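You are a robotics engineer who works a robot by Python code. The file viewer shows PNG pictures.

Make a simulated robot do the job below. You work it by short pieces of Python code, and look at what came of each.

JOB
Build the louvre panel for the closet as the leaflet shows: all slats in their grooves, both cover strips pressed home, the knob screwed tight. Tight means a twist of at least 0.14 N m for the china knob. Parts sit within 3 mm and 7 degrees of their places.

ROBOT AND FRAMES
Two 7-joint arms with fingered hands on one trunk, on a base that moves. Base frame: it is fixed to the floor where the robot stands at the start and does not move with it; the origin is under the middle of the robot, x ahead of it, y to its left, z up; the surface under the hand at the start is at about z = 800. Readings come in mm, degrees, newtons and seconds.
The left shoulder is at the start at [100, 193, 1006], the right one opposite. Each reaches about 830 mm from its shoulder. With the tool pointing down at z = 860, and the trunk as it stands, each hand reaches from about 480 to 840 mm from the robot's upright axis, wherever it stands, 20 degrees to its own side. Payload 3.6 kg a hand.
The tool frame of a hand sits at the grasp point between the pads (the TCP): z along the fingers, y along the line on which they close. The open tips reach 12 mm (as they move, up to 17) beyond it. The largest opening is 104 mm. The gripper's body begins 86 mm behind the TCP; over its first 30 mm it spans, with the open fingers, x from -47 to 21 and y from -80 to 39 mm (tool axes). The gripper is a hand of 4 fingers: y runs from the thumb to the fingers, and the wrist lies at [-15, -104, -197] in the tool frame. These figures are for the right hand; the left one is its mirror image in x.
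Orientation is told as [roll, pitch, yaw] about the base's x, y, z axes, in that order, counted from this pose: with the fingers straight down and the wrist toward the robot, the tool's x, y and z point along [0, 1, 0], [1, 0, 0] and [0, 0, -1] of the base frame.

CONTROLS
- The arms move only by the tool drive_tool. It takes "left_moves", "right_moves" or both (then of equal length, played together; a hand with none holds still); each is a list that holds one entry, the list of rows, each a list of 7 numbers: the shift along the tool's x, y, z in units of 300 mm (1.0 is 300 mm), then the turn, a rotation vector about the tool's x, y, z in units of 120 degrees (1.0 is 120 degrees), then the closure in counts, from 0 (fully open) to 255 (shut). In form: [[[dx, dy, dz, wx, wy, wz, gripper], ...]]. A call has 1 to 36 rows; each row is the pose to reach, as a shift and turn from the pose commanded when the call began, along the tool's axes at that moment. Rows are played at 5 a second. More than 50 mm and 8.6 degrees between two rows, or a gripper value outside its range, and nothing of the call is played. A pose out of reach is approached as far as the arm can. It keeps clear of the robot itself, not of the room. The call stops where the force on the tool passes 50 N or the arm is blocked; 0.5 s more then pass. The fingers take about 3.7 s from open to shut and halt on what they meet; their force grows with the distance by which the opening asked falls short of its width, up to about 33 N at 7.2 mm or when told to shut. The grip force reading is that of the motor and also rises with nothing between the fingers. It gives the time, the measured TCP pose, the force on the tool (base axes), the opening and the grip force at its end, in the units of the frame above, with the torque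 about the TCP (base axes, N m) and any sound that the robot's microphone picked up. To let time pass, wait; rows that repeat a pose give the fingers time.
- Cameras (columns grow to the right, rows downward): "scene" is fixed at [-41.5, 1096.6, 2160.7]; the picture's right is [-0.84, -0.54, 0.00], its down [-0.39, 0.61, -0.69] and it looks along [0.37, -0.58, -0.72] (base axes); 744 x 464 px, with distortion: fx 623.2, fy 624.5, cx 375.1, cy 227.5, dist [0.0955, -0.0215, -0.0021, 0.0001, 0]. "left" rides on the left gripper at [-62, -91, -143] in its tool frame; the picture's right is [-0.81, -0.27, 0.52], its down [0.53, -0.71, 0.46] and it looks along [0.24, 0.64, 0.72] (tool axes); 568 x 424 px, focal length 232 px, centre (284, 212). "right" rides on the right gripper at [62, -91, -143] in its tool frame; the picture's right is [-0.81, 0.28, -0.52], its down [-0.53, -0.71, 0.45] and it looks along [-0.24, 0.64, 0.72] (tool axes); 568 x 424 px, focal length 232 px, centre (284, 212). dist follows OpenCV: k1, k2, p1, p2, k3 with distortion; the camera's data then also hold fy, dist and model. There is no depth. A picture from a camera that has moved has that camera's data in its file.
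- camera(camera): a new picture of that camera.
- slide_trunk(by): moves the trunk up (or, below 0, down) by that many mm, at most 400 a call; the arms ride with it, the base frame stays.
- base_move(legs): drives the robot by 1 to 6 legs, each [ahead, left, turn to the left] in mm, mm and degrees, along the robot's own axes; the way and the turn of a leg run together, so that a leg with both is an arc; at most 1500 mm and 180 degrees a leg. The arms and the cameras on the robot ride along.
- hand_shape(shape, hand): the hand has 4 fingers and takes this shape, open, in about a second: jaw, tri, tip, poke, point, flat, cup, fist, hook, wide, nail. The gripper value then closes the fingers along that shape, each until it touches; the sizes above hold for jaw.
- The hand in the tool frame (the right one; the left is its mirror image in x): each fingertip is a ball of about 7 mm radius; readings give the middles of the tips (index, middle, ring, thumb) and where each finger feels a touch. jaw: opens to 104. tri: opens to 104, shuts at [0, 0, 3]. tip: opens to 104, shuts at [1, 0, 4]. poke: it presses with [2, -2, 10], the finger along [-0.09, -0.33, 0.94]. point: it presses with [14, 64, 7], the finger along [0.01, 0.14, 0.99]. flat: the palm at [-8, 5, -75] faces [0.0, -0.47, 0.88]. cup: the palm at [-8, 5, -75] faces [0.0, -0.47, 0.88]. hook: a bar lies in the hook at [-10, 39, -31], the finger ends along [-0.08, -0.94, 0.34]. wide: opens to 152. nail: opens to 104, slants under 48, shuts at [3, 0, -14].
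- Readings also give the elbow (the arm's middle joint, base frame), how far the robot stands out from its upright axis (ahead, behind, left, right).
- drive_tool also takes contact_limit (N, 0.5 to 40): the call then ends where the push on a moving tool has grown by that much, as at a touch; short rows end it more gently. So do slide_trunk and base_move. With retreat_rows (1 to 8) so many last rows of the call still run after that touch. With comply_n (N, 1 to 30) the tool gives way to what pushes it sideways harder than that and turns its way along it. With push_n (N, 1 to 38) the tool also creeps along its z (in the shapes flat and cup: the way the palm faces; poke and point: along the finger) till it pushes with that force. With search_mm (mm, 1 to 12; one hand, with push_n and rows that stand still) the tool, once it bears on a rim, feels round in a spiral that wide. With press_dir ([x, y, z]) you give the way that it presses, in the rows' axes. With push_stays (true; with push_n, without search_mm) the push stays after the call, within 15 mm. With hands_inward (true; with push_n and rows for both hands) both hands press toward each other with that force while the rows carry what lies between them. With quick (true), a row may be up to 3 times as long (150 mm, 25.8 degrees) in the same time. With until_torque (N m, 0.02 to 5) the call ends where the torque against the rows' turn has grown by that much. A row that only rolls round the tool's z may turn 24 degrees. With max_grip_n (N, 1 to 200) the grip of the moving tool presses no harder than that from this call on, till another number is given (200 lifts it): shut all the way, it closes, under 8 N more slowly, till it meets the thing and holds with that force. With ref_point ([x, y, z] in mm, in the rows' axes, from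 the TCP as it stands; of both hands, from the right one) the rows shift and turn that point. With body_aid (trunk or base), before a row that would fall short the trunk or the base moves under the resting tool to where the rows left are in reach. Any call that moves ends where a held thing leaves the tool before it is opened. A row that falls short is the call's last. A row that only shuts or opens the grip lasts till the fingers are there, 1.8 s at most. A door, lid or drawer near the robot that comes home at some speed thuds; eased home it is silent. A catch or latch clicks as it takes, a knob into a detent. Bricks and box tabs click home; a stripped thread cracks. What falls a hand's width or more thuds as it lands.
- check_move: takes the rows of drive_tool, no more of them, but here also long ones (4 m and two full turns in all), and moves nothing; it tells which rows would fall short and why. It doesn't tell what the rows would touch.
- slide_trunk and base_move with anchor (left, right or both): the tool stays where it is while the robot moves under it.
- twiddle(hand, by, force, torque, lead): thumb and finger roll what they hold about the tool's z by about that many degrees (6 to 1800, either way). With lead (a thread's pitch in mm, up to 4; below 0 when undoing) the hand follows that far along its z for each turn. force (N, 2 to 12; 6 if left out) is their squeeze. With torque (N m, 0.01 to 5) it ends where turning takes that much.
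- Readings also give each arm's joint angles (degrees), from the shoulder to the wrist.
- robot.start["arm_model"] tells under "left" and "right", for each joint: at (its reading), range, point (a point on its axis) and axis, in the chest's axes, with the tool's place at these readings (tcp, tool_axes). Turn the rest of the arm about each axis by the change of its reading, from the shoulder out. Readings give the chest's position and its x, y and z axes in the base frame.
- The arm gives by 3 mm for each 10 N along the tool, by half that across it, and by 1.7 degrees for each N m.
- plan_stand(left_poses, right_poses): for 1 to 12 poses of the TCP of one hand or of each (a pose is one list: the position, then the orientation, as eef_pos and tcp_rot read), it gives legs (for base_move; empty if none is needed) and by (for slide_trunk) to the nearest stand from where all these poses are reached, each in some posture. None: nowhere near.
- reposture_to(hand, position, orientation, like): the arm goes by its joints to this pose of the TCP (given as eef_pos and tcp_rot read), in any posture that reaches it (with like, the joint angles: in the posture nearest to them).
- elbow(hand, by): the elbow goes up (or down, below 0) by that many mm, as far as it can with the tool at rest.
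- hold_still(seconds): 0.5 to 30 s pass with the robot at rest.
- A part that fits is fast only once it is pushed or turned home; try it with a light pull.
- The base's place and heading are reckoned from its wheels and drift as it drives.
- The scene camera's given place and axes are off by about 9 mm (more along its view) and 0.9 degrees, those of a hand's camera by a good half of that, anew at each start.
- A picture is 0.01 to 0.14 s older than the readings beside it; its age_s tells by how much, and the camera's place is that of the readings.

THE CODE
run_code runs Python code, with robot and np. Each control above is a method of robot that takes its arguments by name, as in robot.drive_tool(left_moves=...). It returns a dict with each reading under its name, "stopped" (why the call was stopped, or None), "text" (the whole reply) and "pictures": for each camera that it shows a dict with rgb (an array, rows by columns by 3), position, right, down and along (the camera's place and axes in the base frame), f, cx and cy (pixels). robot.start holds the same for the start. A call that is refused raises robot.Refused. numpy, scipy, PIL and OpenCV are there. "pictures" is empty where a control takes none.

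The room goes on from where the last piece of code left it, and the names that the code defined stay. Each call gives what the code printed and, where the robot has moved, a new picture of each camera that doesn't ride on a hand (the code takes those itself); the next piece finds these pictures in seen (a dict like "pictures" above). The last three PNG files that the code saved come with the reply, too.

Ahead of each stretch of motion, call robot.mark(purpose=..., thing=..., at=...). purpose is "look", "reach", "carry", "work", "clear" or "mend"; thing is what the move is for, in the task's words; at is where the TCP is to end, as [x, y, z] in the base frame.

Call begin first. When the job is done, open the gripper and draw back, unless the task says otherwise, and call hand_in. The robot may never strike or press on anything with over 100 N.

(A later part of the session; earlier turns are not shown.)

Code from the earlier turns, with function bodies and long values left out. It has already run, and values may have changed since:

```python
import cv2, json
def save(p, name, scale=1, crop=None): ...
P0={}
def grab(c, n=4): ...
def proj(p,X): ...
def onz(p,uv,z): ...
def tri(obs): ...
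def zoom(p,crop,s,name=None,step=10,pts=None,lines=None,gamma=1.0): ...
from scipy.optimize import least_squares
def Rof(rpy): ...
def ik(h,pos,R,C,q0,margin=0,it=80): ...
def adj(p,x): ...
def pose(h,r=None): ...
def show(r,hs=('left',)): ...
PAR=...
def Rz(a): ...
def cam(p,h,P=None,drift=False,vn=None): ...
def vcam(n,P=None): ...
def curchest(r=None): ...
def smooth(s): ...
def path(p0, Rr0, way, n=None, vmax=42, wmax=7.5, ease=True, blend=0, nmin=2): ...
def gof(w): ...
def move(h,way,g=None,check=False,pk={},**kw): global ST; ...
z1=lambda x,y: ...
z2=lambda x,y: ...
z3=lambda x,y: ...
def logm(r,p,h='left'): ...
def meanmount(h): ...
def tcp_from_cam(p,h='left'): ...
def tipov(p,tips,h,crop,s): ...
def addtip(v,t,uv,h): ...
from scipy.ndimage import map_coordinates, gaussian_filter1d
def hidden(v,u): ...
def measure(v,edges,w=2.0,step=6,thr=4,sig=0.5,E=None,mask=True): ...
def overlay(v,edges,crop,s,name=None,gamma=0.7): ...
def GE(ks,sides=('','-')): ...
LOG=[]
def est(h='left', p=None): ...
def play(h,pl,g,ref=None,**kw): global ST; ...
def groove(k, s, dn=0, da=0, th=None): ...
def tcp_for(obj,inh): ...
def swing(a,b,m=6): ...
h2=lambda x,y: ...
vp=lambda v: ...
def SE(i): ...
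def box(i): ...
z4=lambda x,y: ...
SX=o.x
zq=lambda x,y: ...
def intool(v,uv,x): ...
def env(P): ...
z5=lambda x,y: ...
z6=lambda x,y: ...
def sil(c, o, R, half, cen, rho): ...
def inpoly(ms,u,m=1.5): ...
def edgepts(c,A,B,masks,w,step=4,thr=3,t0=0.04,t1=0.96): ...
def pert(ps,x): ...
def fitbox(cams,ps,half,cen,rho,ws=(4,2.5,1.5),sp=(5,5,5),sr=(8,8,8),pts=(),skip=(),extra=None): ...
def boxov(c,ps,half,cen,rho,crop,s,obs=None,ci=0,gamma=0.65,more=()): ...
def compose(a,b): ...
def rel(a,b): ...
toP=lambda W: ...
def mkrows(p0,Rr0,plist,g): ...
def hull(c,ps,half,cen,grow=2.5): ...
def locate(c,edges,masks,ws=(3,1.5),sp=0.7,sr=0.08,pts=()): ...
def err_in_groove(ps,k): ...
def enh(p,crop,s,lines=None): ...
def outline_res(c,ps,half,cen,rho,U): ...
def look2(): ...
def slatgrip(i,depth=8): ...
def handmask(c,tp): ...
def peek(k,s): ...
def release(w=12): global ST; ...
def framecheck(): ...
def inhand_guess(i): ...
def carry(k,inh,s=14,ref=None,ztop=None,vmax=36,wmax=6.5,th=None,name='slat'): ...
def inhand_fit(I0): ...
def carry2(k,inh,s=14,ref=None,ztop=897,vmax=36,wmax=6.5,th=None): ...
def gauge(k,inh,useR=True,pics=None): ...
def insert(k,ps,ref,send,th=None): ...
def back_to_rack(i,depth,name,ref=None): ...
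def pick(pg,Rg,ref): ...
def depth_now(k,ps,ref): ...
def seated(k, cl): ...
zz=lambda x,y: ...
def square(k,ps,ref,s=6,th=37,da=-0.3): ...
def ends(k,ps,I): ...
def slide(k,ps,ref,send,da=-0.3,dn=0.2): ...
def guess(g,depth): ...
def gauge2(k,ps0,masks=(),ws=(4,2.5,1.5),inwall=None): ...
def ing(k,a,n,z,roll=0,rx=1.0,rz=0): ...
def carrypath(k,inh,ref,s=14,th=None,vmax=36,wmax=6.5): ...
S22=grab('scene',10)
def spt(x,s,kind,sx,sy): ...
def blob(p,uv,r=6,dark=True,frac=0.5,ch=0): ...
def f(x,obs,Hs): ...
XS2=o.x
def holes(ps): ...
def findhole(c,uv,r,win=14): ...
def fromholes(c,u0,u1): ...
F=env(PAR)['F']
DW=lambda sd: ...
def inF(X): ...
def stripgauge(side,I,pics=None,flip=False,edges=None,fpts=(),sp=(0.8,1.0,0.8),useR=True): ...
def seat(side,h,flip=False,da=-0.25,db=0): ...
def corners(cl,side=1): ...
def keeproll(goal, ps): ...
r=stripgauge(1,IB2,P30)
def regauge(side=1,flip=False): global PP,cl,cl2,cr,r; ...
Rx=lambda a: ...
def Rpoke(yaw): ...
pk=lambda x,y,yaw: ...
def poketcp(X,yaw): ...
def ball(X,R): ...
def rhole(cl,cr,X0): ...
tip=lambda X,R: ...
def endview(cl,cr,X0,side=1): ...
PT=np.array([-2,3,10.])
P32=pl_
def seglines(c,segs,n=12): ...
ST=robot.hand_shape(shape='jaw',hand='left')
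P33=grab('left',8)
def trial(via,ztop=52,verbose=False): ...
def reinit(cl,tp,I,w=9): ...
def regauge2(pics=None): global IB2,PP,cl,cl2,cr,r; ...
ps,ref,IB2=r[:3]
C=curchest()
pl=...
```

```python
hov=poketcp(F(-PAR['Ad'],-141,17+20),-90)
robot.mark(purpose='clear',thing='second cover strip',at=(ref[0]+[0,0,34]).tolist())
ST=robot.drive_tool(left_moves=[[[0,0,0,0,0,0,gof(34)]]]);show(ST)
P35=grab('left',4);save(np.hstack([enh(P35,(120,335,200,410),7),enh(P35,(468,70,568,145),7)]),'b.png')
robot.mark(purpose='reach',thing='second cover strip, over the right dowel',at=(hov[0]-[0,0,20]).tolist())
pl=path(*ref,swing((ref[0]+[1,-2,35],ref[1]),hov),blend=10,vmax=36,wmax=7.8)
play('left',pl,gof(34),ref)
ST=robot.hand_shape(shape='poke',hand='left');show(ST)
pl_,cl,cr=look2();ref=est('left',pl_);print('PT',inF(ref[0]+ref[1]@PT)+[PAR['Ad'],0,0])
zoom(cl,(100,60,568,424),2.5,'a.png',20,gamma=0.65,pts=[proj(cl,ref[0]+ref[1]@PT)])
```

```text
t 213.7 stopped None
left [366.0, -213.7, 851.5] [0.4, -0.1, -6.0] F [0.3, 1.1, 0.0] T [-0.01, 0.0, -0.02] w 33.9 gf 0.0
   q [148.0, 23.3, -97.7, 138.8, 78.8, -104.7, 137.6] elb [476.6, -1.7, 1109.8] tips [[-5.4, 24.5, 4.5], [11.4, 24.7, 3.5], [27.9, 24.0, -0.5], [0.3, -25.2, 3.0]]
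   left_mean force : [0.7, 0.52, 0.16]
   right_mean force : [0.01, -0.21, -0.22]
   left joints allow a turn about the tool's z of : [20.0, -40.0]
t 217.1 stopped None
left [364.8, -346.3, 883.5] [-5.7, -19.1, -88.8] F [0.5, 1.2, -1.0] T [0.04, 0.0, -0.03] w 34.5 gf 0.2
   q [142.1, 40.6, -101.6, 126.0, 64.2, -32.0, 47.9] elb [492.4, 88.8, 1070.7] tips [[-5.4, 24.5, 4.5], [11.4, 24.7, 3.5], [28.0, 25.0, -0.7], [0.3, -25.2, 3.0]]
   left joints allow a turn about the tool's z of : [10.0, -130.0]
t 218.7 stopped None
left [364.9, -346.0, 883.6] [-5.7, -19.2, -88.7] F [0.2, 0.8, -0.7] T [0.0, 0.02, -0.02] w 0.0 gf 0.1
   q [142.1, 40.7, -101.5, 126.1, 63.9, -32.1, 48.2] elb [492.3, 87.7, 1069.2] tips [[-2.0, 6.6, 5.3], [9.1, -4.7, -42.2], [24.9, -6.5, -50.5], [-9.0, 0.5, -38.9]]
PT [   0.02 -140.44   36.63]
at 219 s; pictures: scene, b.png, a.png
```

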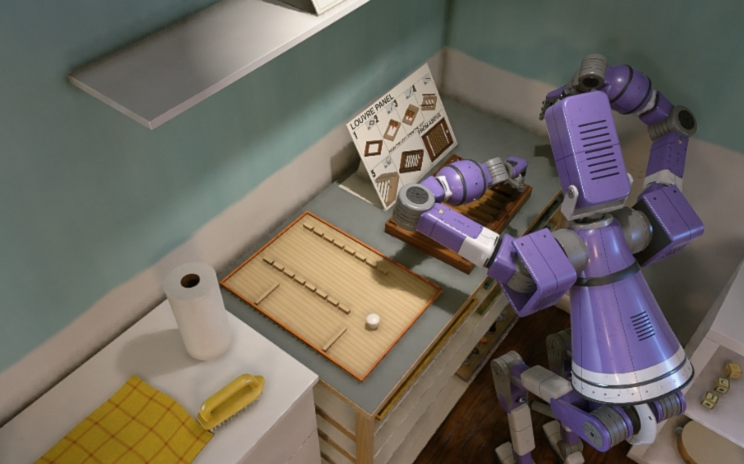

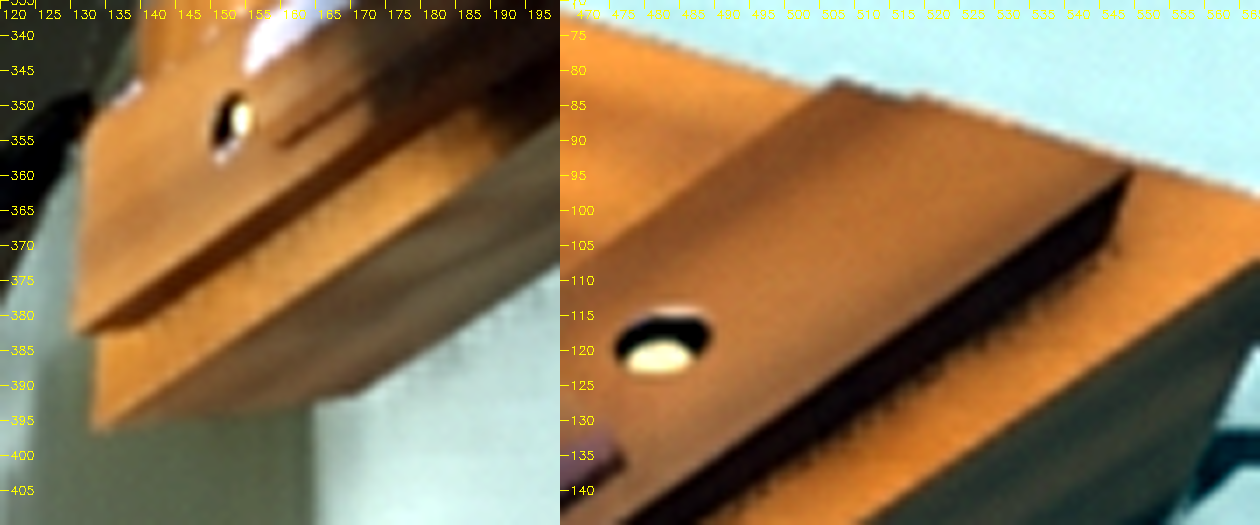

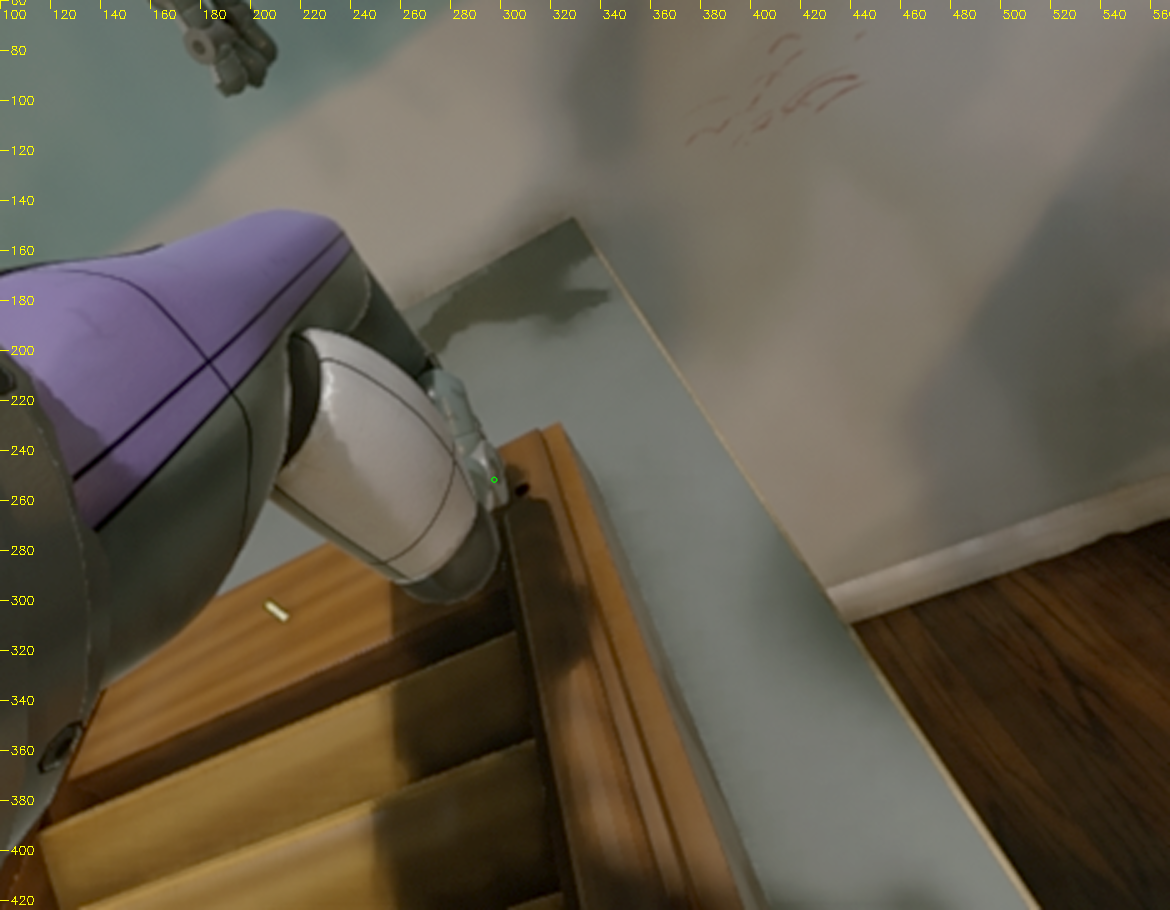

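```python
P36=pl_
play('left',[tip(F(-PAR['Ad'],-139.5,z),ref[1]) for z in(32,26,21,18.8)],0,ref)
ref0=est('left');print('PT',inF(ref0[0]+ref0[1]@PT)+[PAR['Ad'],0,0])
robot.mark(purpose='work',thing='second cover strip, right dowel',at=(ref0[0]+[0,0,-3]).tolist())
ST=robot.drive_tool(left_moves=[[[0,0,0,0,0,0,0]]*7],push_n=22);show(ST)
pl_,cl,cr=look2();ref=est('left',pl_);print('PT',inF(ref[0]+ref[1]@PT)+[PAR['Ad'],0,0])
save(enh(cl,(260,190,460,424),4),'a.png')
S36=grab('scene',8);zoom(S36,(430,200,530,280),9,'b.png',20,gamma=0.7)
```

```text
t 219.8 stopped None
left [365.9, -345.8, 865.4] [-5.7, -19.2, -88.7] F [-0.1, -0.2, -0.5] T [0.01, -0.02, -0.01] w 0.0 gf 0.1
   q [138.9, 40.9, -101.6, 126.4, 59.5, -32.1, 49.6] elb [494.9, 86.3, 1059.0] tips [[-3.6, -0.4, 2.9], [8.6, -4.5, -47.1], [24.5, -6.9, -54.3], [-5.6, -3.3, -40.8]]
   left joints allow a turn about the tool's z of : [10.0, -130.0]
PT [   0.47 -140.17   18.66]
t 221.7 stopped None
left [364.4, -344.1, 863.3] [-5.5, -20.2, -88.7] F [0.7, 3.8, 21.9] T [-0.13, 0.04, -0.04] w 0.0 gf 0.2
   q [137.2, 41.5, -101.1, 126.8, 57.2, -31.8, 50.1] elb [492.3, 88.1, 1045.7] tips [[-2.1, -0.6, 2.2], [8.6, -4.5, -47.1], [24.5, -6.9, -54.3], [-5.6, -3.3, -40.8]]
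   left_mean force : [0.41, 2.71, 17.25]
   left_touch : [[-2.0, 2.6, 10.9], None, None, None]
   right_mean force : [-0.03, -0.15, -0.08]
   left joints allow a turn about the tool's z of : [10.0, -130.0]
   heard : snap
PT [  -0.36 -139.52   16.62]
at 222 s; pictures: scene, a.png, b.png
```

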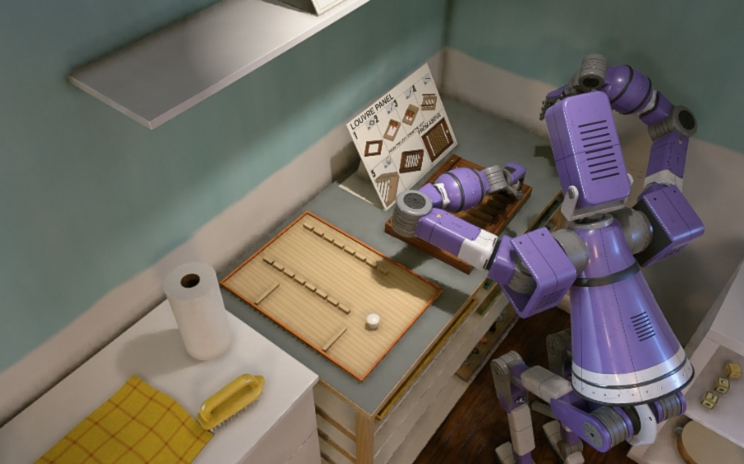

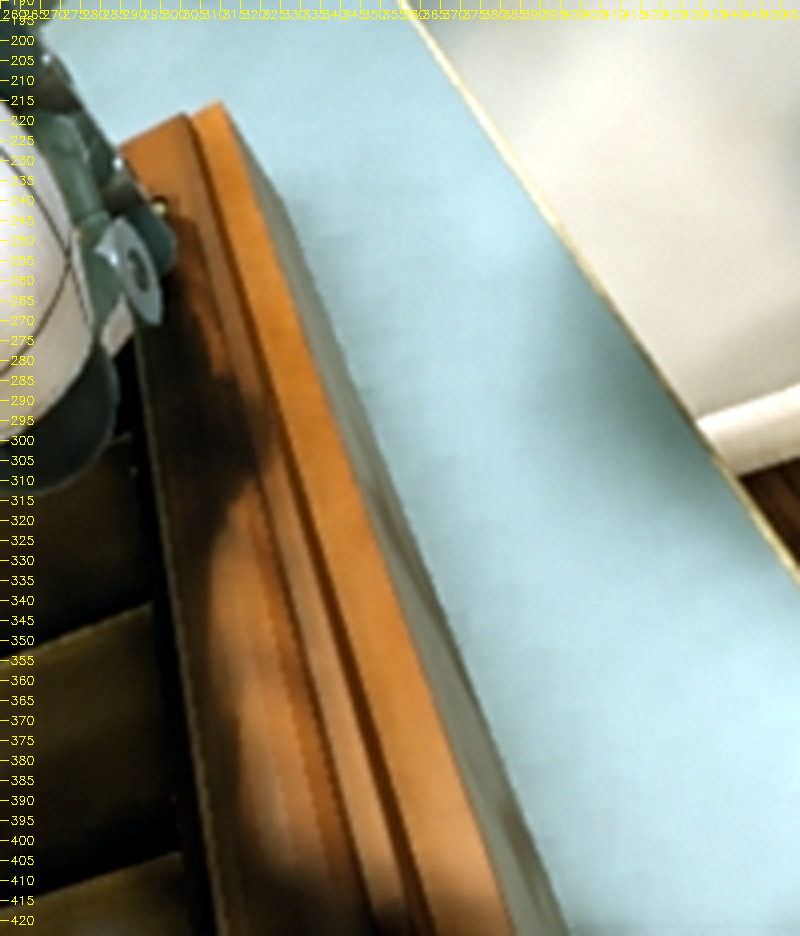

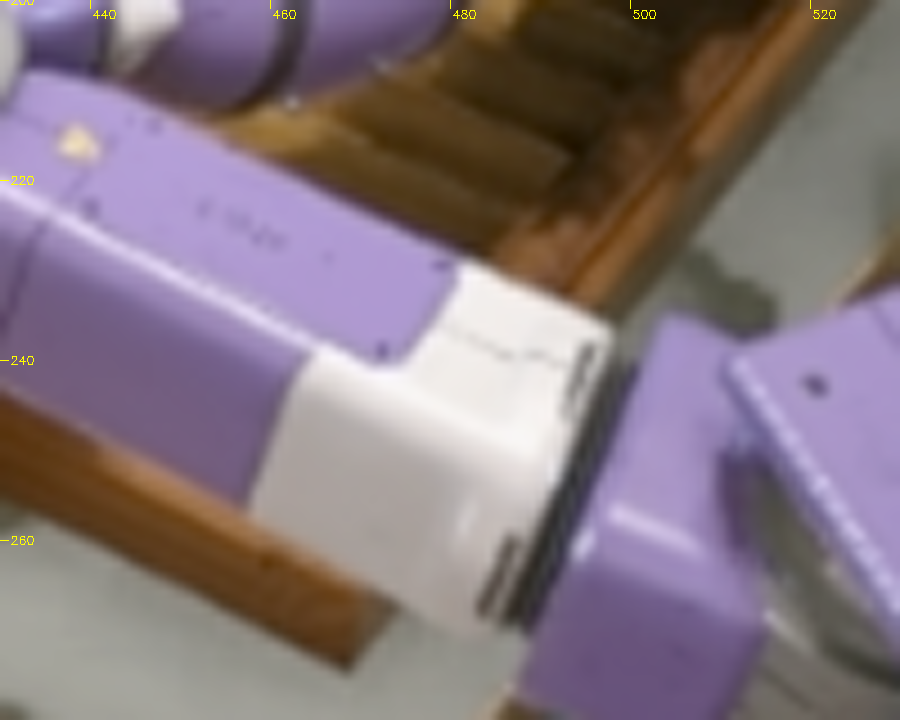

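```python
refc=(ref0[0]+[0,0,-16],ref0[1])
hov=poketcp(F(-PAR['Ad'],140,16+7),-140)
robot.mark(purpose='reach',thing='second cover strip, over the left dowel',at=(hov[0]-[0,0,7]).tolist())
pl=path(*refc,swing((refc[0]+[0,0,36],refc[1]),(hov[0]+[0,-4,14],hov[1]))+[hov],blend=10,vmax=40,wmax=7.5)
play('left',pl,0,refc)
pl_,cl,cr=look2();ref0=est('left',pl_);print('PT',inF(ref0[0]+ref0[1]@PT)+[PAR['Ad'],0,0]);P37=pl_
zoom(cl,(100,30,568,424),2.5,'b.png',20,gamma=0.65,pts=[proj(cl,ref0[0]+ref0[1]@PT)])
save(enh(cl,(280,220,380,320),9),'a.png')
```

```text
t 224.3 stopped None
left [377.7, -67.9, 870.2] [-5.3, -19.3, -139.0] F [-0.4, -0.5, -0.3] T [-0.01, 0.01, 0.0] w 0.0 gf 0.1
   q [129.0, 80.8, -89.8, 122.3, 146.0, -75.2, -72.1] elb [409.8, 279.6, 1012.8] tips [[-2.0, 0.6, 2.5], [8.6, -4.5, -47.1], [24.5, -6.9, -54.3], [-5.6, -3.3, -40.8]]
   left joints allow a turn about the tool's z of : [140.0, -60.0]
PT [ -0.04 141.08  23.92]
at 224 s; pictures: scene, b.png, a.png
```

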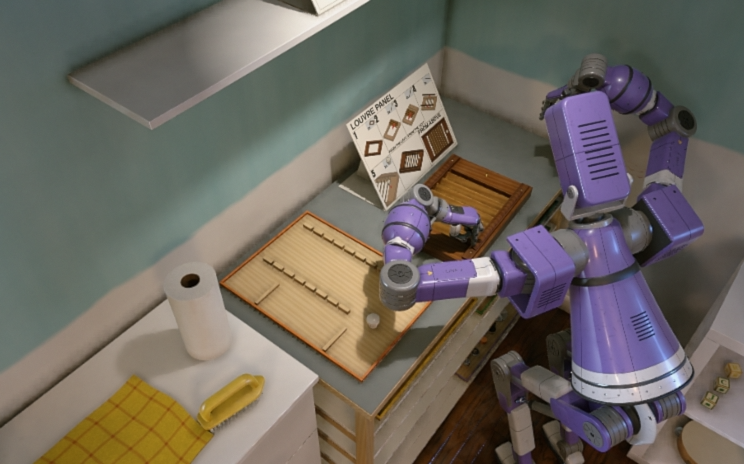

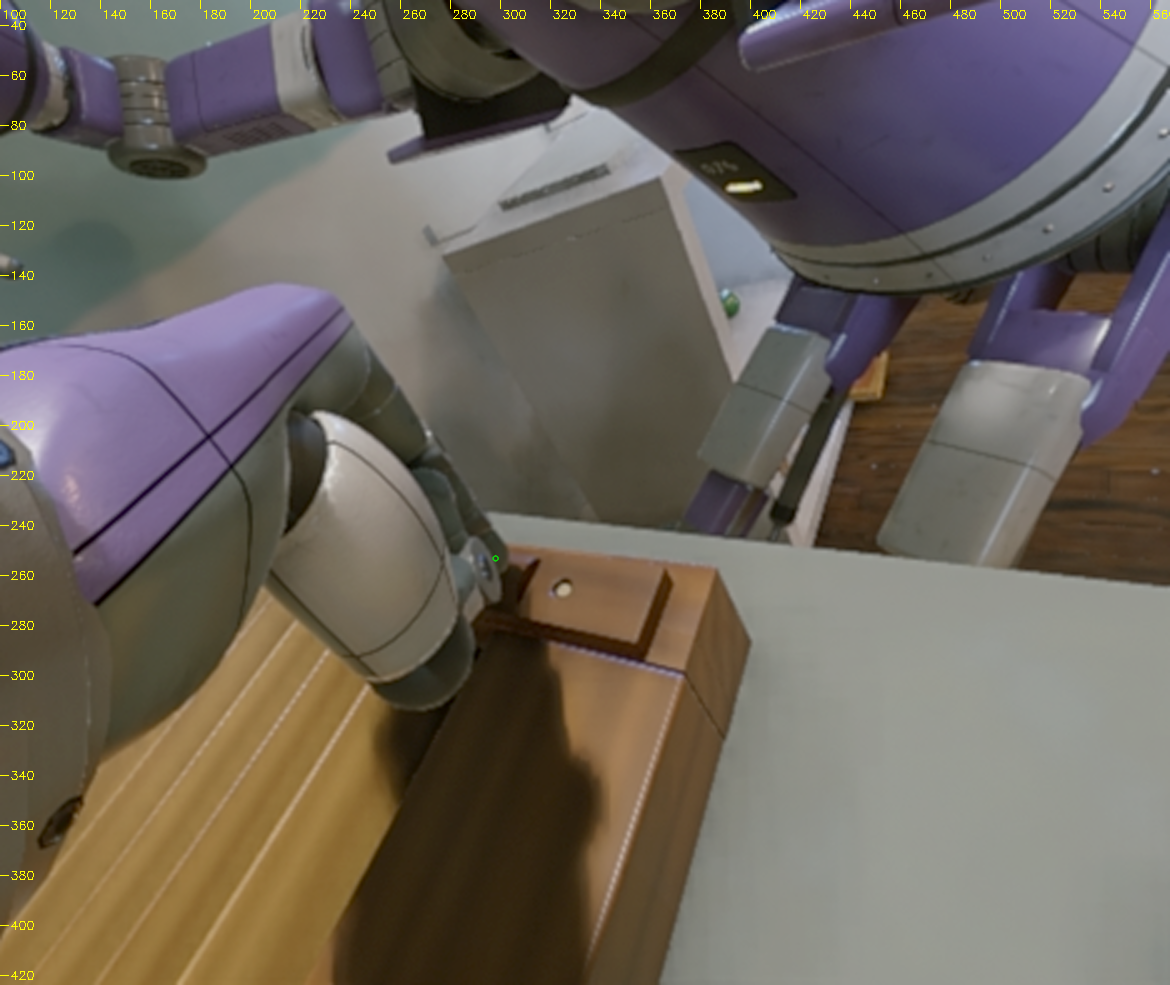

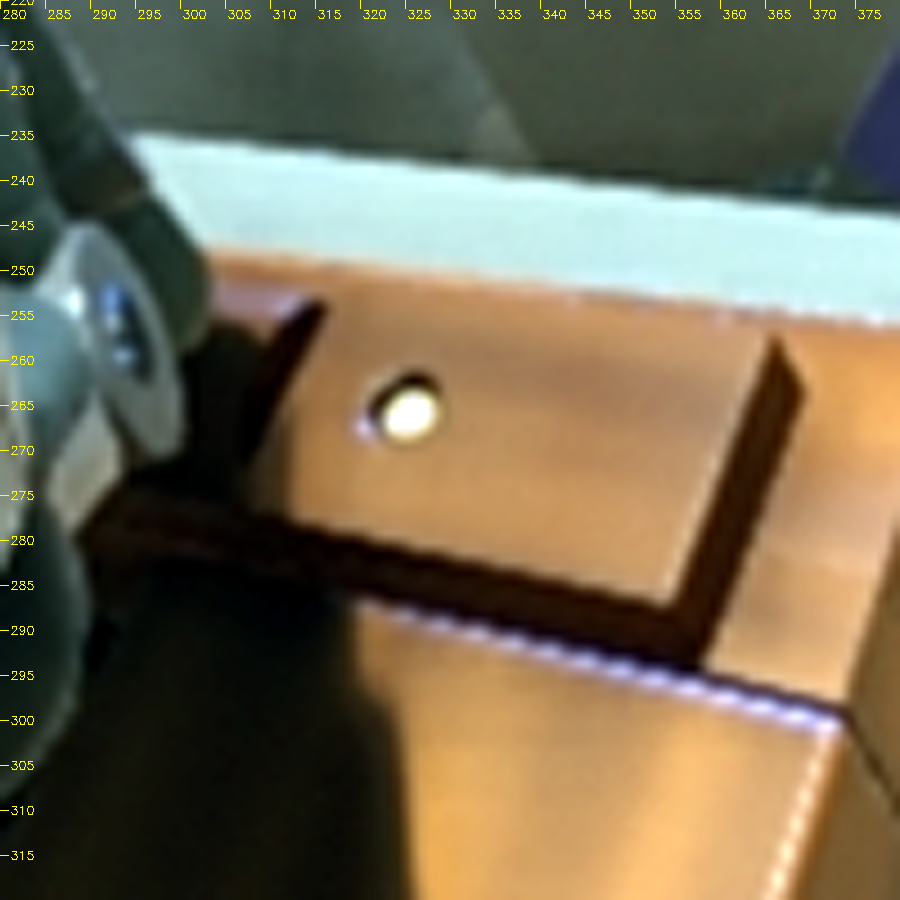

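```python
robot.mark(purpose='work',thing='second cover strip, left dowel',at=(ref0[0]+[0,0,-8]).tolist())
play('left',[(ref0[0]+[0,0,-dz],ref0[1]) for dz in(4,6.3)],0,ref0)
ST=robot.drive_tool(left_moves=[[[0,0,0,0,0,0,0]]*7],push_n=22);show(ST)
pl_,cl,cr=look2();ref=est('left',pl_);print('PT',inF(ref[0]+ref[1]@PT)+[PAR['Ad'],0,0]);P38=pl_
save(np.hstack([enh(P37,(300,235,385,310),8),enh(cl,(300,230,385,305),8)]),'a.png')
Sc=adj(S22,SX);save(np.hstack([enh(Sc,(355,303,390,338),18),enh(P33,(110,379,155,424),14)]),'b.png')
```

```text
t 225.0 stopped None
left [378.0, -70.0, 864.9] [-5.4, -19.3, -139.0] F [0.2, -0.3, 0.9] T [0.01, 0.0, -0.03] w 0.0 gf 0.1
   q [128.3, 80.5, -90.1, 122.2, 145.4, -74.7, -72.7] elb [411.2, 275.8, 1014.0] tips [[-2.0, 0.6, 2.5], [8.6, -4.5, -47.1], [24.5, -6.9, -54.3], [-5.6, -3.3, -40.8]]
   left joints allow a turn about the tool's z of : [140.0, -60.0]
t 226.6 stopped None
left [378.3, -69.9, 864.1] [-5.1, -19.6, -138.9] F [3.4, 0.6, 25.7] T [-0.14, 0.32, 0.01] w 0.0 gf 0.2
   q [127.5, 80.7, -89.9, 121.9, 145.6, -74.5, -73.5] elb [411.2, 281.0, 1011.2] tips [[-2.6, 2.1, 3.8], [8.6, -4.5, -47.1], [24.5, -6.9, -54.3], [-5.6, -3.3, -40.8]]
   left_mean force : [1.1, 1.06, 18.79]
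   left_touch : [[-2.2, 4.5, 11.1], None, None, None]
   right_mean force : [-0.14, -0.02, 0.29]
   left joints allow a turn about the tool's z of : [140.0, -60.0]
PT [ -0.11 139.64  17.  ]
at 227 s; pictures: scene, a.png, b.png
```

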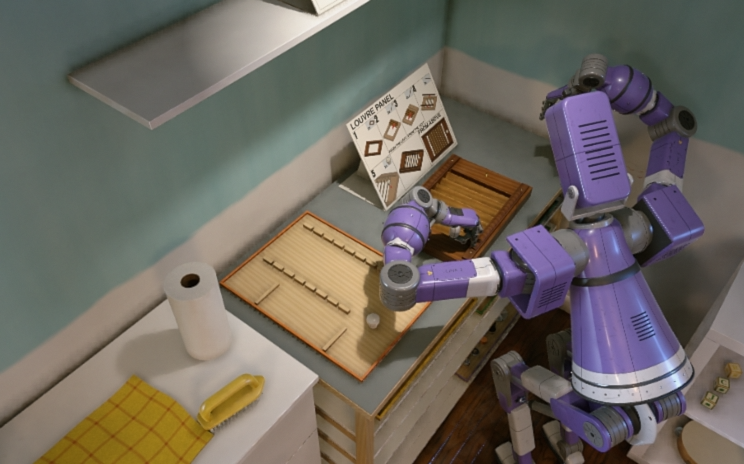

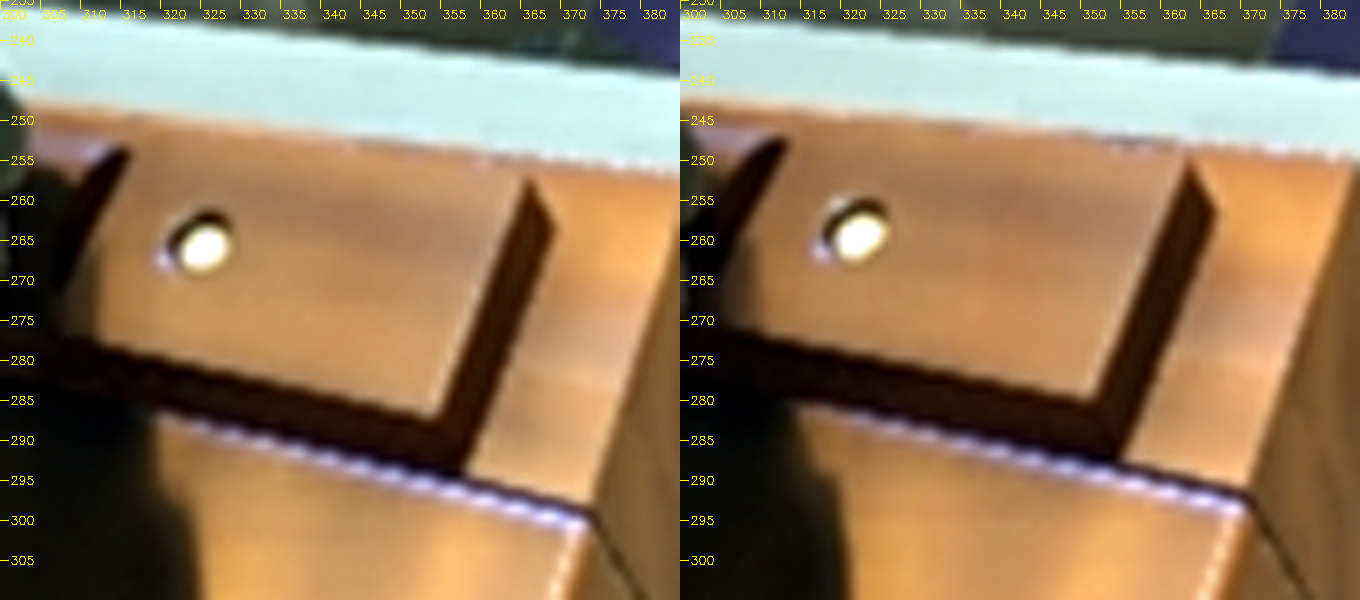

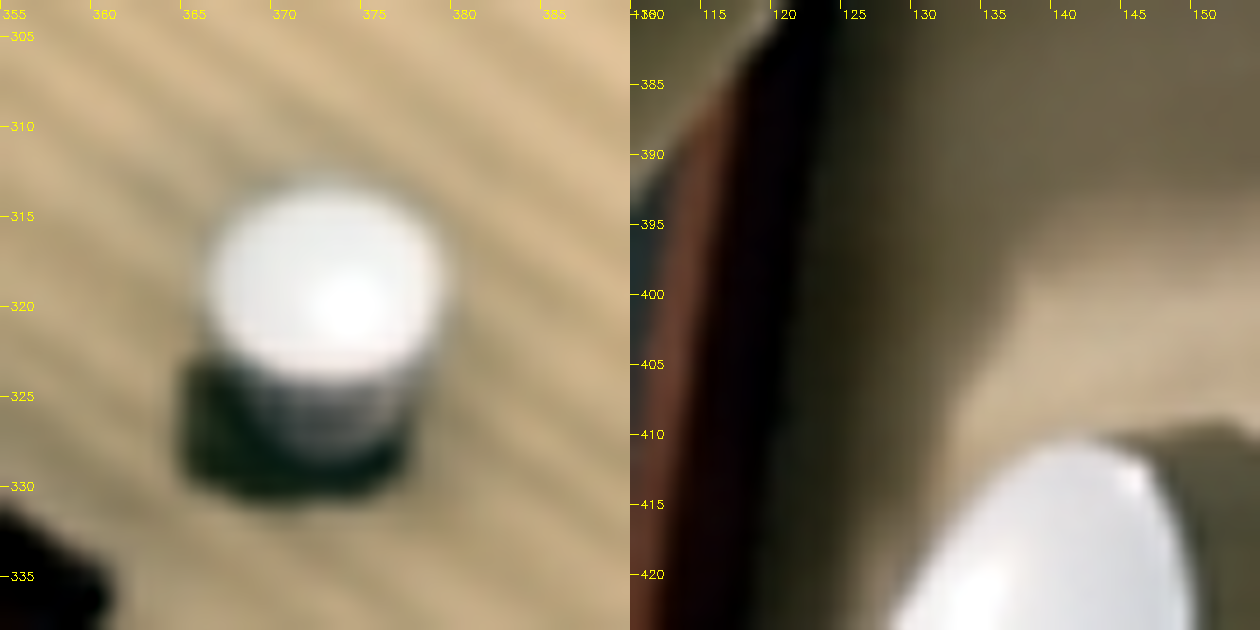

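```python
c0=vcam('L0');c0=dict(c0);c0['rgb']=P0['left']['rgb']
uk=blob(c0,(335,288),14,False,ch=2)[0];us=blob(Sc,(373,319),11,False,ch=2)[0];print(uk,us)
Sc2=adj(Sc,np.r_[XS2[12:15],0,0,0])
print(tri([(c0,uk),(Sc2,us)]),tri([(c0,uk),(Sc,us)]))
save(np.hstack([enh(c0,(318,272,353,307),18),enh(P32,(306,88,341,123),18)]),'a.png')
KN=tri([(c0,uk),(Sc2,us)])[0]
refc=(ref0[0]+[0,-1.5,-6.3-9],ref0[1])
C=curchest()
for y in(-90,-70,-50,-30,0):
    pre=(np.array([KN[0],KN[1],862]),Rof([0,0,y]));up=(ref0[0]+[0,0,25],ref0[1])
    pl=[up]+path(*up,[(np.array([450,90,895.]),Rof([-2,-8,(-139+y)/2-15])),(pre[0]+[0,-10,20],pre[1]),pre],blend=14)
    pl2=[(pre[0]-[0,0,32],pre[1])]+path(*pre,toP([[520,100,895,0,0,(y-80)/2],[520,-100,895,0,0,-80],[485,-380,895,0,0,-80],[485,-380,865,0,0,-80]]),n=12,ease=False)
    q=ST['left_joint angles'];Q=[]
    for p_,R_ in pl+pl2:
        q,e,pts=ik('left',p_,R_,C,q);Q.append(np.r_[q,pts[3][2]])
    print(y,len(pl),np.round(Q[len(pl)]),np.round(Q[-1]),np.max(Q,0).round(),np.min(Q,0).round(),robot.check_move(left_moves=[mkrows(*refc,pl+pl2,100)])['text'].split('\n')[0][:200])
```

```text
[336.5  288.34] [373.33 318.88]
(array([481.52, 283.1 , 827.89]), [array([-0.2, -0.3]), array([0.2, 0.1])]) (array([479.96, 282.45, 830.2 ]), [array([0., 0.]), array([-0., -0.])])
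-90 15 [135. 122. -89.  94. 123. -94. -83. 992.] [ 131.   28.  -85.   94.   81.  -61.   21. 1030.] [ 135.  122.  -78.  122.  148.  -61.   21. 1044.] [ 131.   28.  -89.   94.   81. -101.  -83.  992.] every row is in reach
-70 16 [135. 129. -89. 101. 121. -83. -66. 990.] [ 129.   27.  -83.   94.   80.  -63.   20. 1022.] [ 135.  129.  -75.  122.  148.  -63.   20. 1035.] [128.  27. -89.  94.  80. -93. -71. 990.] every row is in reach
-50 17 [132. 135. -88. 110. 115. -70. -48. 995.] [ 126.   27.  -79.   94.   78.  -65.   20. 1011.] [ 135.  135.  -70.  124.  148.  -65.   20. 1024.] [124.  27. -88.  94.  78. -87. -69. 995.] every row is in reach
-30 20 [ 127.  140.  -87.  118.  106.  -58.  -24. 1013.] [123.  26. -75.  94.  76. -68.  19. 998.] [ 134.  140.  -65.  127.  148.  -58.   19. 1032.] [119.  26. -87.  94.  76. -82. -69. 998.] every row is in reach
Traceback (most recent call last):
  File "code137", line 17, in <module>
    print(y,len(pl),np.round(Q[len(pl)]),np.round(Q[-1]),np.max(Q,0).round(),np.min(Q,0).round(),robot.check_move(left_moves=[mkrows(*refc,pl+pl2,100)])['text'].split('\n')[0][:200])
                                                                                                 ~~~~~~~~~~~~~~~~^^^^^^^^^^^^^^^^^^^^^^^^^^^^^^^^^^^^^^^
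Refused: the rows must be a list of 1 to 36 entries
at 227 s; pictures: scene, a.png
```

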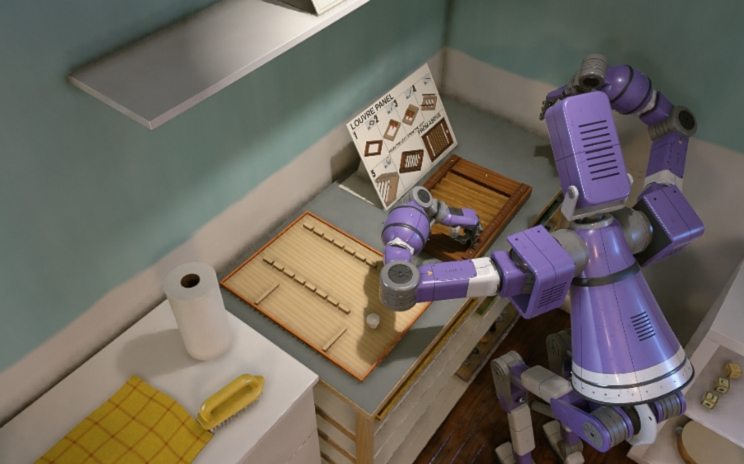

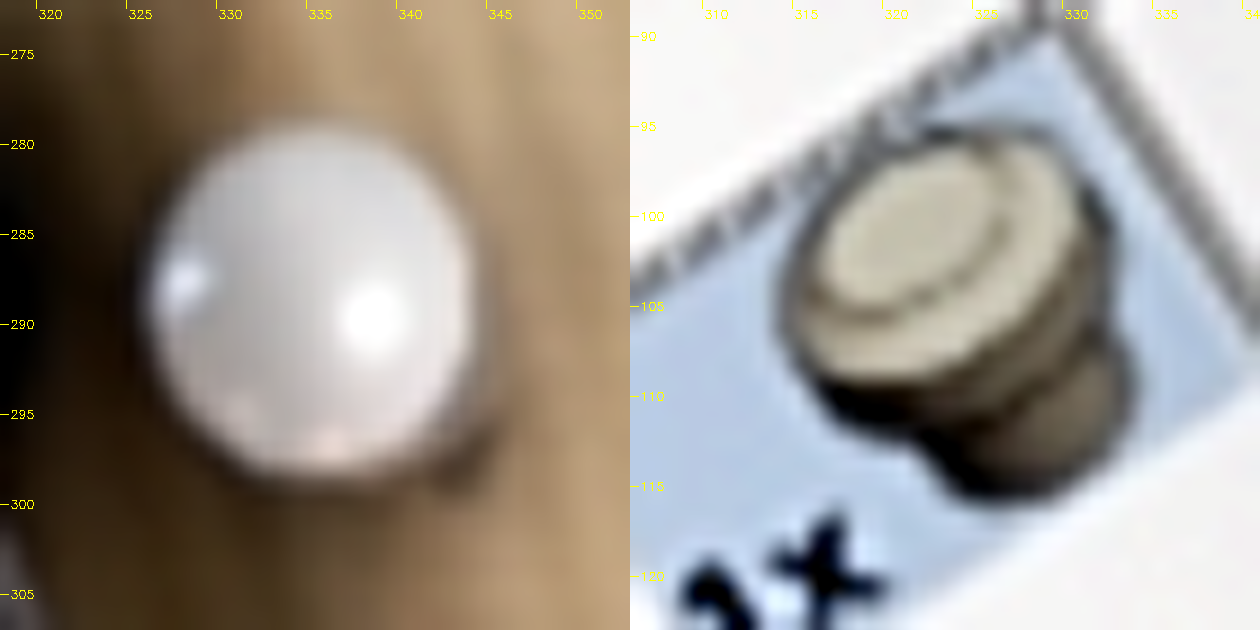

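```python
robot.mark(purpose='clear',thing='second cover strip',at=(refc[0]+[6,16,44]).tolist())
play('left',[(refc[0]+d,refc[1]) for d in([0,0,12],[2,5,31],[6,16,46])],0,refc)
ST=robot.hand_shape(shape='tip',hand='left');show(ST)
ref=est('left');RK=Rof([0,0,-85]);pre=(np.array([481+16,285,866.]),RK)
pl=path(*ref,[(np.array([455,100,900.]),Rof([-2,-8,-122])),(pre[0]+[2,-22,18],RK),pre],blend=14,vmax=40)
gs=list(np.interp(np.arange(len(pl)),[0,len(pl)-2],[0,gof(52)]))
robot.mark(purpose='reach',thing='knob',at=[481,285,828])
play('left',pl,gs,ref);print(len(pl))
P39=grab('left',10);c=cam(P39,'L');tp=tcp_from_cam(P39);print(tp[0]-pre[0])
zoom(c,(100,100,500,424),2.5,'a.png',20,gamma=0.8)
u=proj(c,[481,285,822]).astype(int);save(enh(c,(u[0]-35,u[1]-35,u[0]+35,u[1]+35),14),'b.png')
S39=grab('scene',10);R39=grab('right',10)
zoom(R39,(0,30,220,300),4.5,'c.png',20,gamma=0.7)
```

```text
t 227.8 stopped None
left [382.6, -52.7, 900.1] [-5.3, -19.2, -138.9] F [-0.1, 0.3, -0.4] T [0.0, -0.01, 0.02] w 0.0 gf 0.0
   q [130.4, 82.6, -85.4, 120.9, 148.6, -80.4, -69.8] elb [401.6, 286.4, 1018.5] tips [[-3.5, -1.2, 2.4], [8.6, -4.5, -47.1], [24.5, -6.9, -54.3], [-5.6, -3.3, -40.8]]
   left joints allow a turn about the tool's z of : [130.0, -70.0]
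t 228.7 stopped None
left [382.6, -52.7, 900.2] [-5.4, -19.2, -139.0] F [0.0, 0.0, -0.8] T [0.02, 0.0, -0.01] w 97.0 gf 0.1
   q [130.3, 82.5, -85.4, 120.8, 148.6, -80.5, -69.8] elb [403.8, 288.1, 1015.7] tips [[0.4, 57.1, 2.5], [8.6, -4.5, -47.1], [24.5, -6.9, -54.3], [-0.7, -56.7, 2.4]]
t 232.1 stopped None
left [497.2, 284.5, 865.0] [-0.1, -0.3, -85.2] F [-0.3, 0.1, -0.3] T [-0.03, 0.0, 0.0] w 48.4 gf 0.0
   q [133.7, 119.9, -82.7, 91.3, 124.3, -96.1, -76.6] elb [221.5, 370.3, 998.4] tips [[-0.1, 31.3, 3.7], [9.1, -4.1, -47.8], [25.1, -6.5, -55.9], [0.1, -32.8, 3.1]]
   left joints allow a turn about the tool's z of : [110.0, -270.0]
13
[-0.06  0.27 -3.43]
at 232 s; pictures: scene, a.png, b.png, c.png
```

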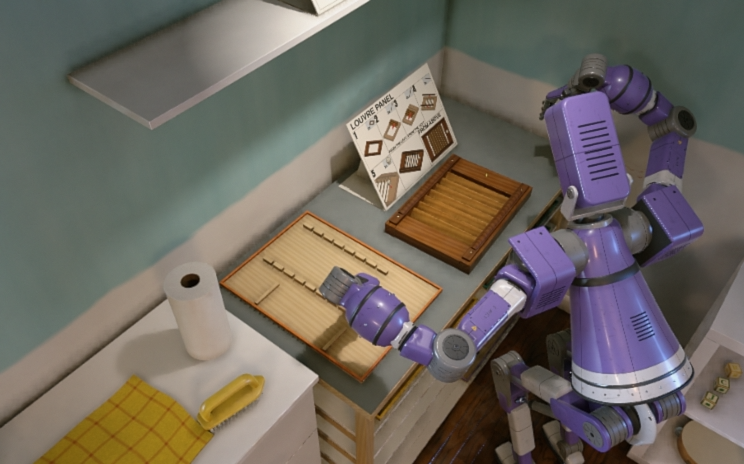

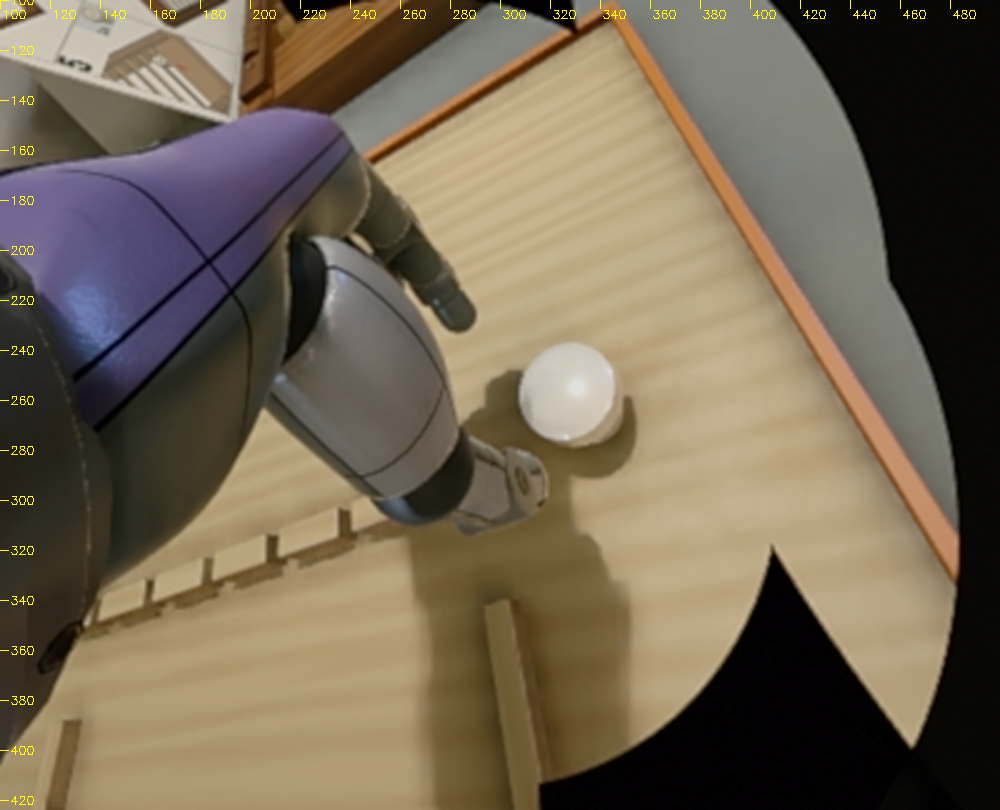

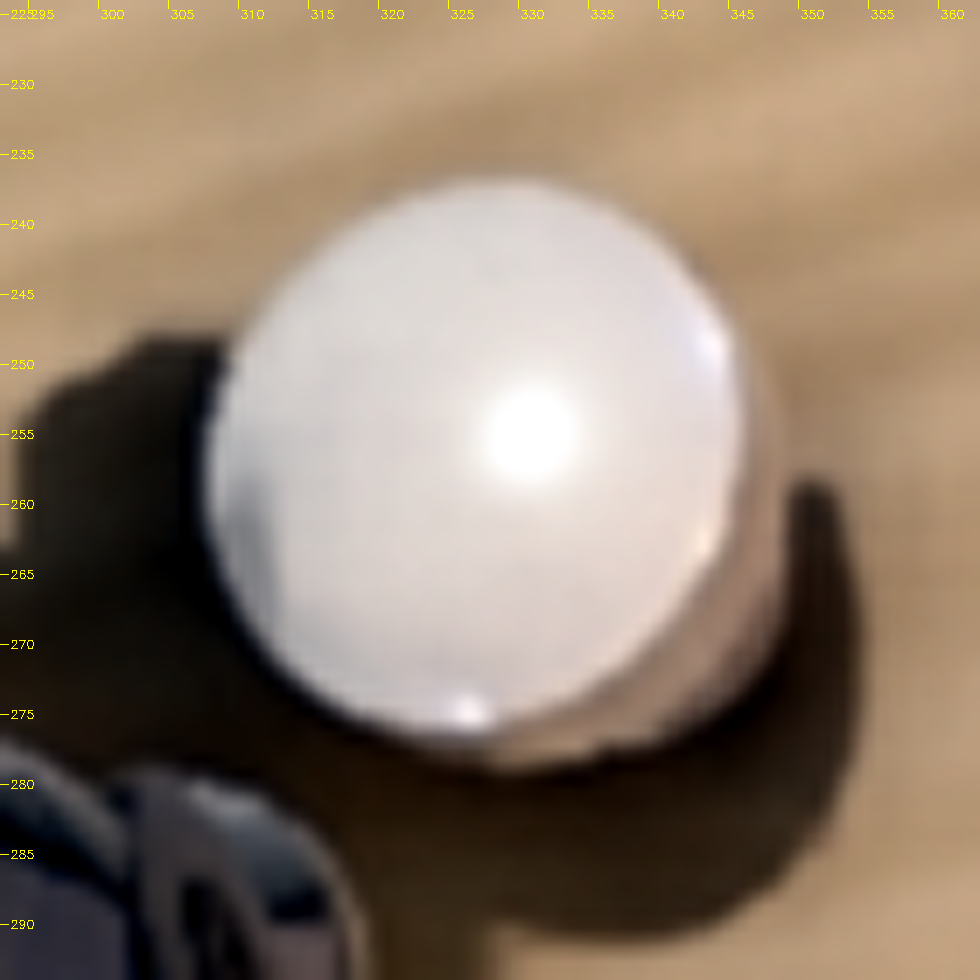

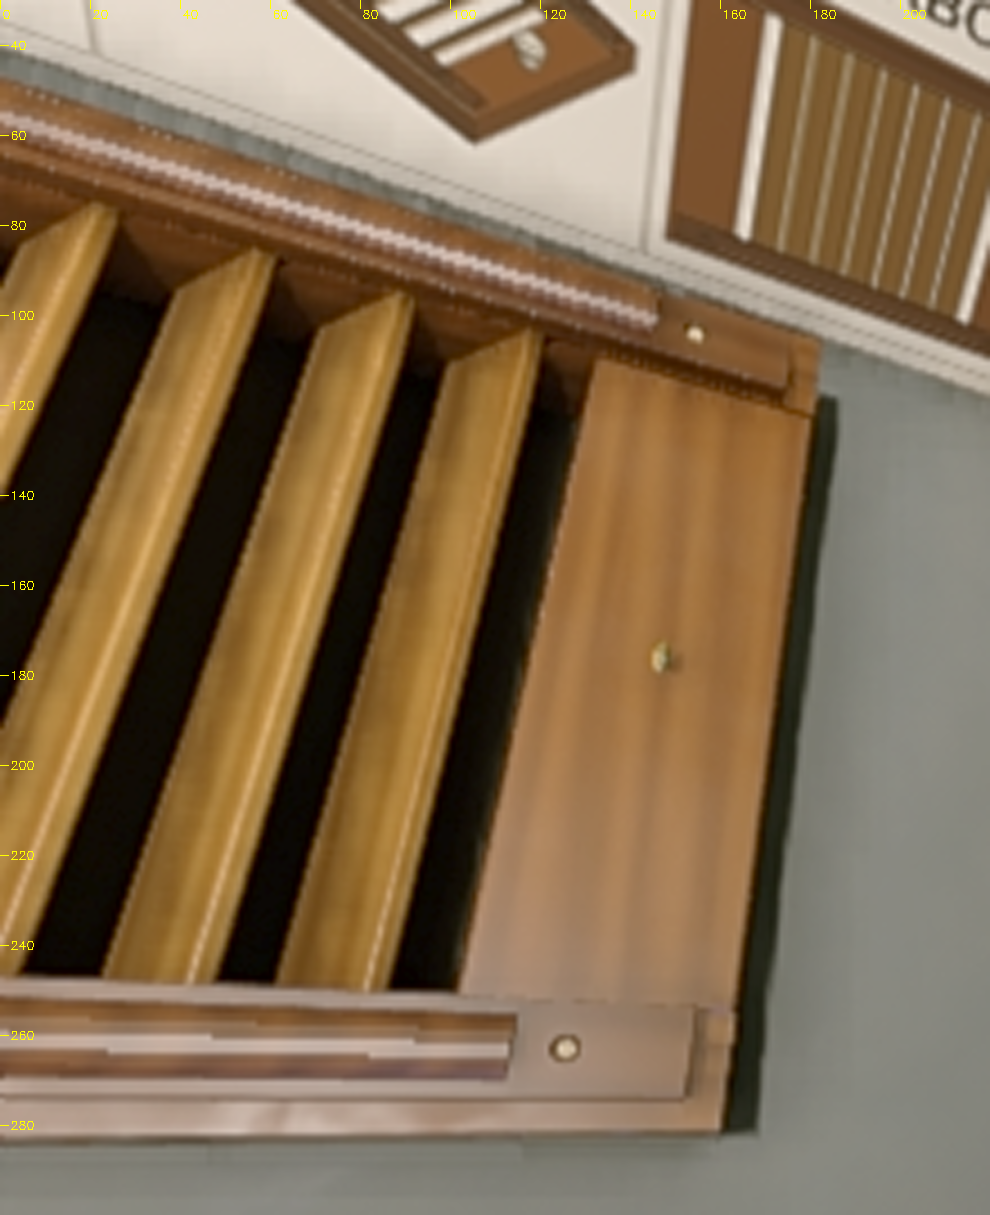

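```python
def rimpts(c,u0,r0,r1,angs,ch=2,thr=4):
    im=c['rgb'][...,ch].astype(np.float32);out=[]
    for a in np.radians(angs):
        rs=np.arange(r0,r1,0.1);d=np.array([np.cos(a),np.sin(a)]);G=np.array(u0)-.5+rs[:,None]*d
        if G[:,1].max()>im.shape[0]-1.5: continue
        pr=cv2.remap(im,G[None,:,0].astype(np.float32),G[None,:,1].astype(np.float32),cv2.INTER_CUBIC)[0]
        g=-gaussian_filter1d(pr,4,order=1,mode='nearest')*10;k=np.argmax(g)
        if 3<k<len(rs)-4 and g[k]>thr: out.append(np.array(u0)+rs[k]*d)
    return np.array(out)
c39=c;c33=cam(P33,'L')
V=[(c39,rimpts(c39,(326.7,256.8),16,22.5,np.arange(0,360,10))),(c0,rimpts(c0,(335,288.7),7,11.5,np.arange(0,360,15))),(c33,rimpts(c33,(139.5,423),7,16,np.arange(-170,-5,12))),(Sc2,rimpts(Sc2,(373.2,318.6),4,8.5,np.arange(0,360,20)))]
def f(x):
    out=[]
    for i,(cc,U) in enumerate(V):
        cc=adj(cc,np.r_[x[4+3*i:7+3*i],0,0,0]);P=np.array([onz(cc,u,x[2]) for u in U]);sc=cc['f']/np.linalg.norm(cc['position']-x[:3])
        out.append((np.linalg.norm(P[:,:2]-x[:2],axis=1)-x[3])*sc/0.3/np.sqrt(len(U)/6));out.append(x[4+3*i:7+3*i]/[0.8,1.2,0.8,1.5][i])
    return np.concatenate(out)
o=least_squares(f,np.r_[481,285,830,16.5,np.zeros(12)]);print(o.x,np.sqrt(np.diag(np.linalg.inv(o.jac.T@o.jac)))[:4],np.abs(o.fun).max())
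KX=o.x;cc=adj(c39,np.r_[KX[4:7],0,0,0])
circ=lambda C,r,R=np.eye(3),n=48:[np.array(C)+R@np.array([r*np.cos(a),r*np.sin(a),0]) for a in np.linspace(0,2*np.pi,n)]
def cl_(cc,P): U=proj(cc,np.array(P));return list(zip(U[:-1],U[1:]))
ln=cl_(cc,circ(KX[:3],KX[3]))+cl_(cc,circ(KX[:3]-[0,0,9],KX[3]))
lnS=cl_(Sc2,circ(KX[:3],KX[3]))+cl_(Sc2,circ(KX[:3]-[0,0,9],KX[3]))+cl_(Sc2,circ([KX[0],KX[1],806],10))
save(np.hstack([enh(cc,(298,228,358,288),12,ln),enh(Sc,(358,306,388,336),24,lnS)]),'b.png')
print(tp[0],pose('left')[0],est('left',P39)[0],LOG[-1])
```

```text
[479.57 285.58 832.44  17.1    0.44   0.01   0.18  -0.28   1.08  -0.04  -0.01  -0.36  -0.15  -1.08  -0.46  -0.05] [0.59 0.55 0.78 0.12] 0.9002221385578776
[496.94 285.27 862.57] [497.2 284.5 865. ] [497.07 284.89 863.79] (232.1, array([497.2, 284.5, 865. ]), array([496.94, 285.27, 862.57]), array([497.51, 285.86, 864.7 ]))
at 232 s; pictures: b.png
```

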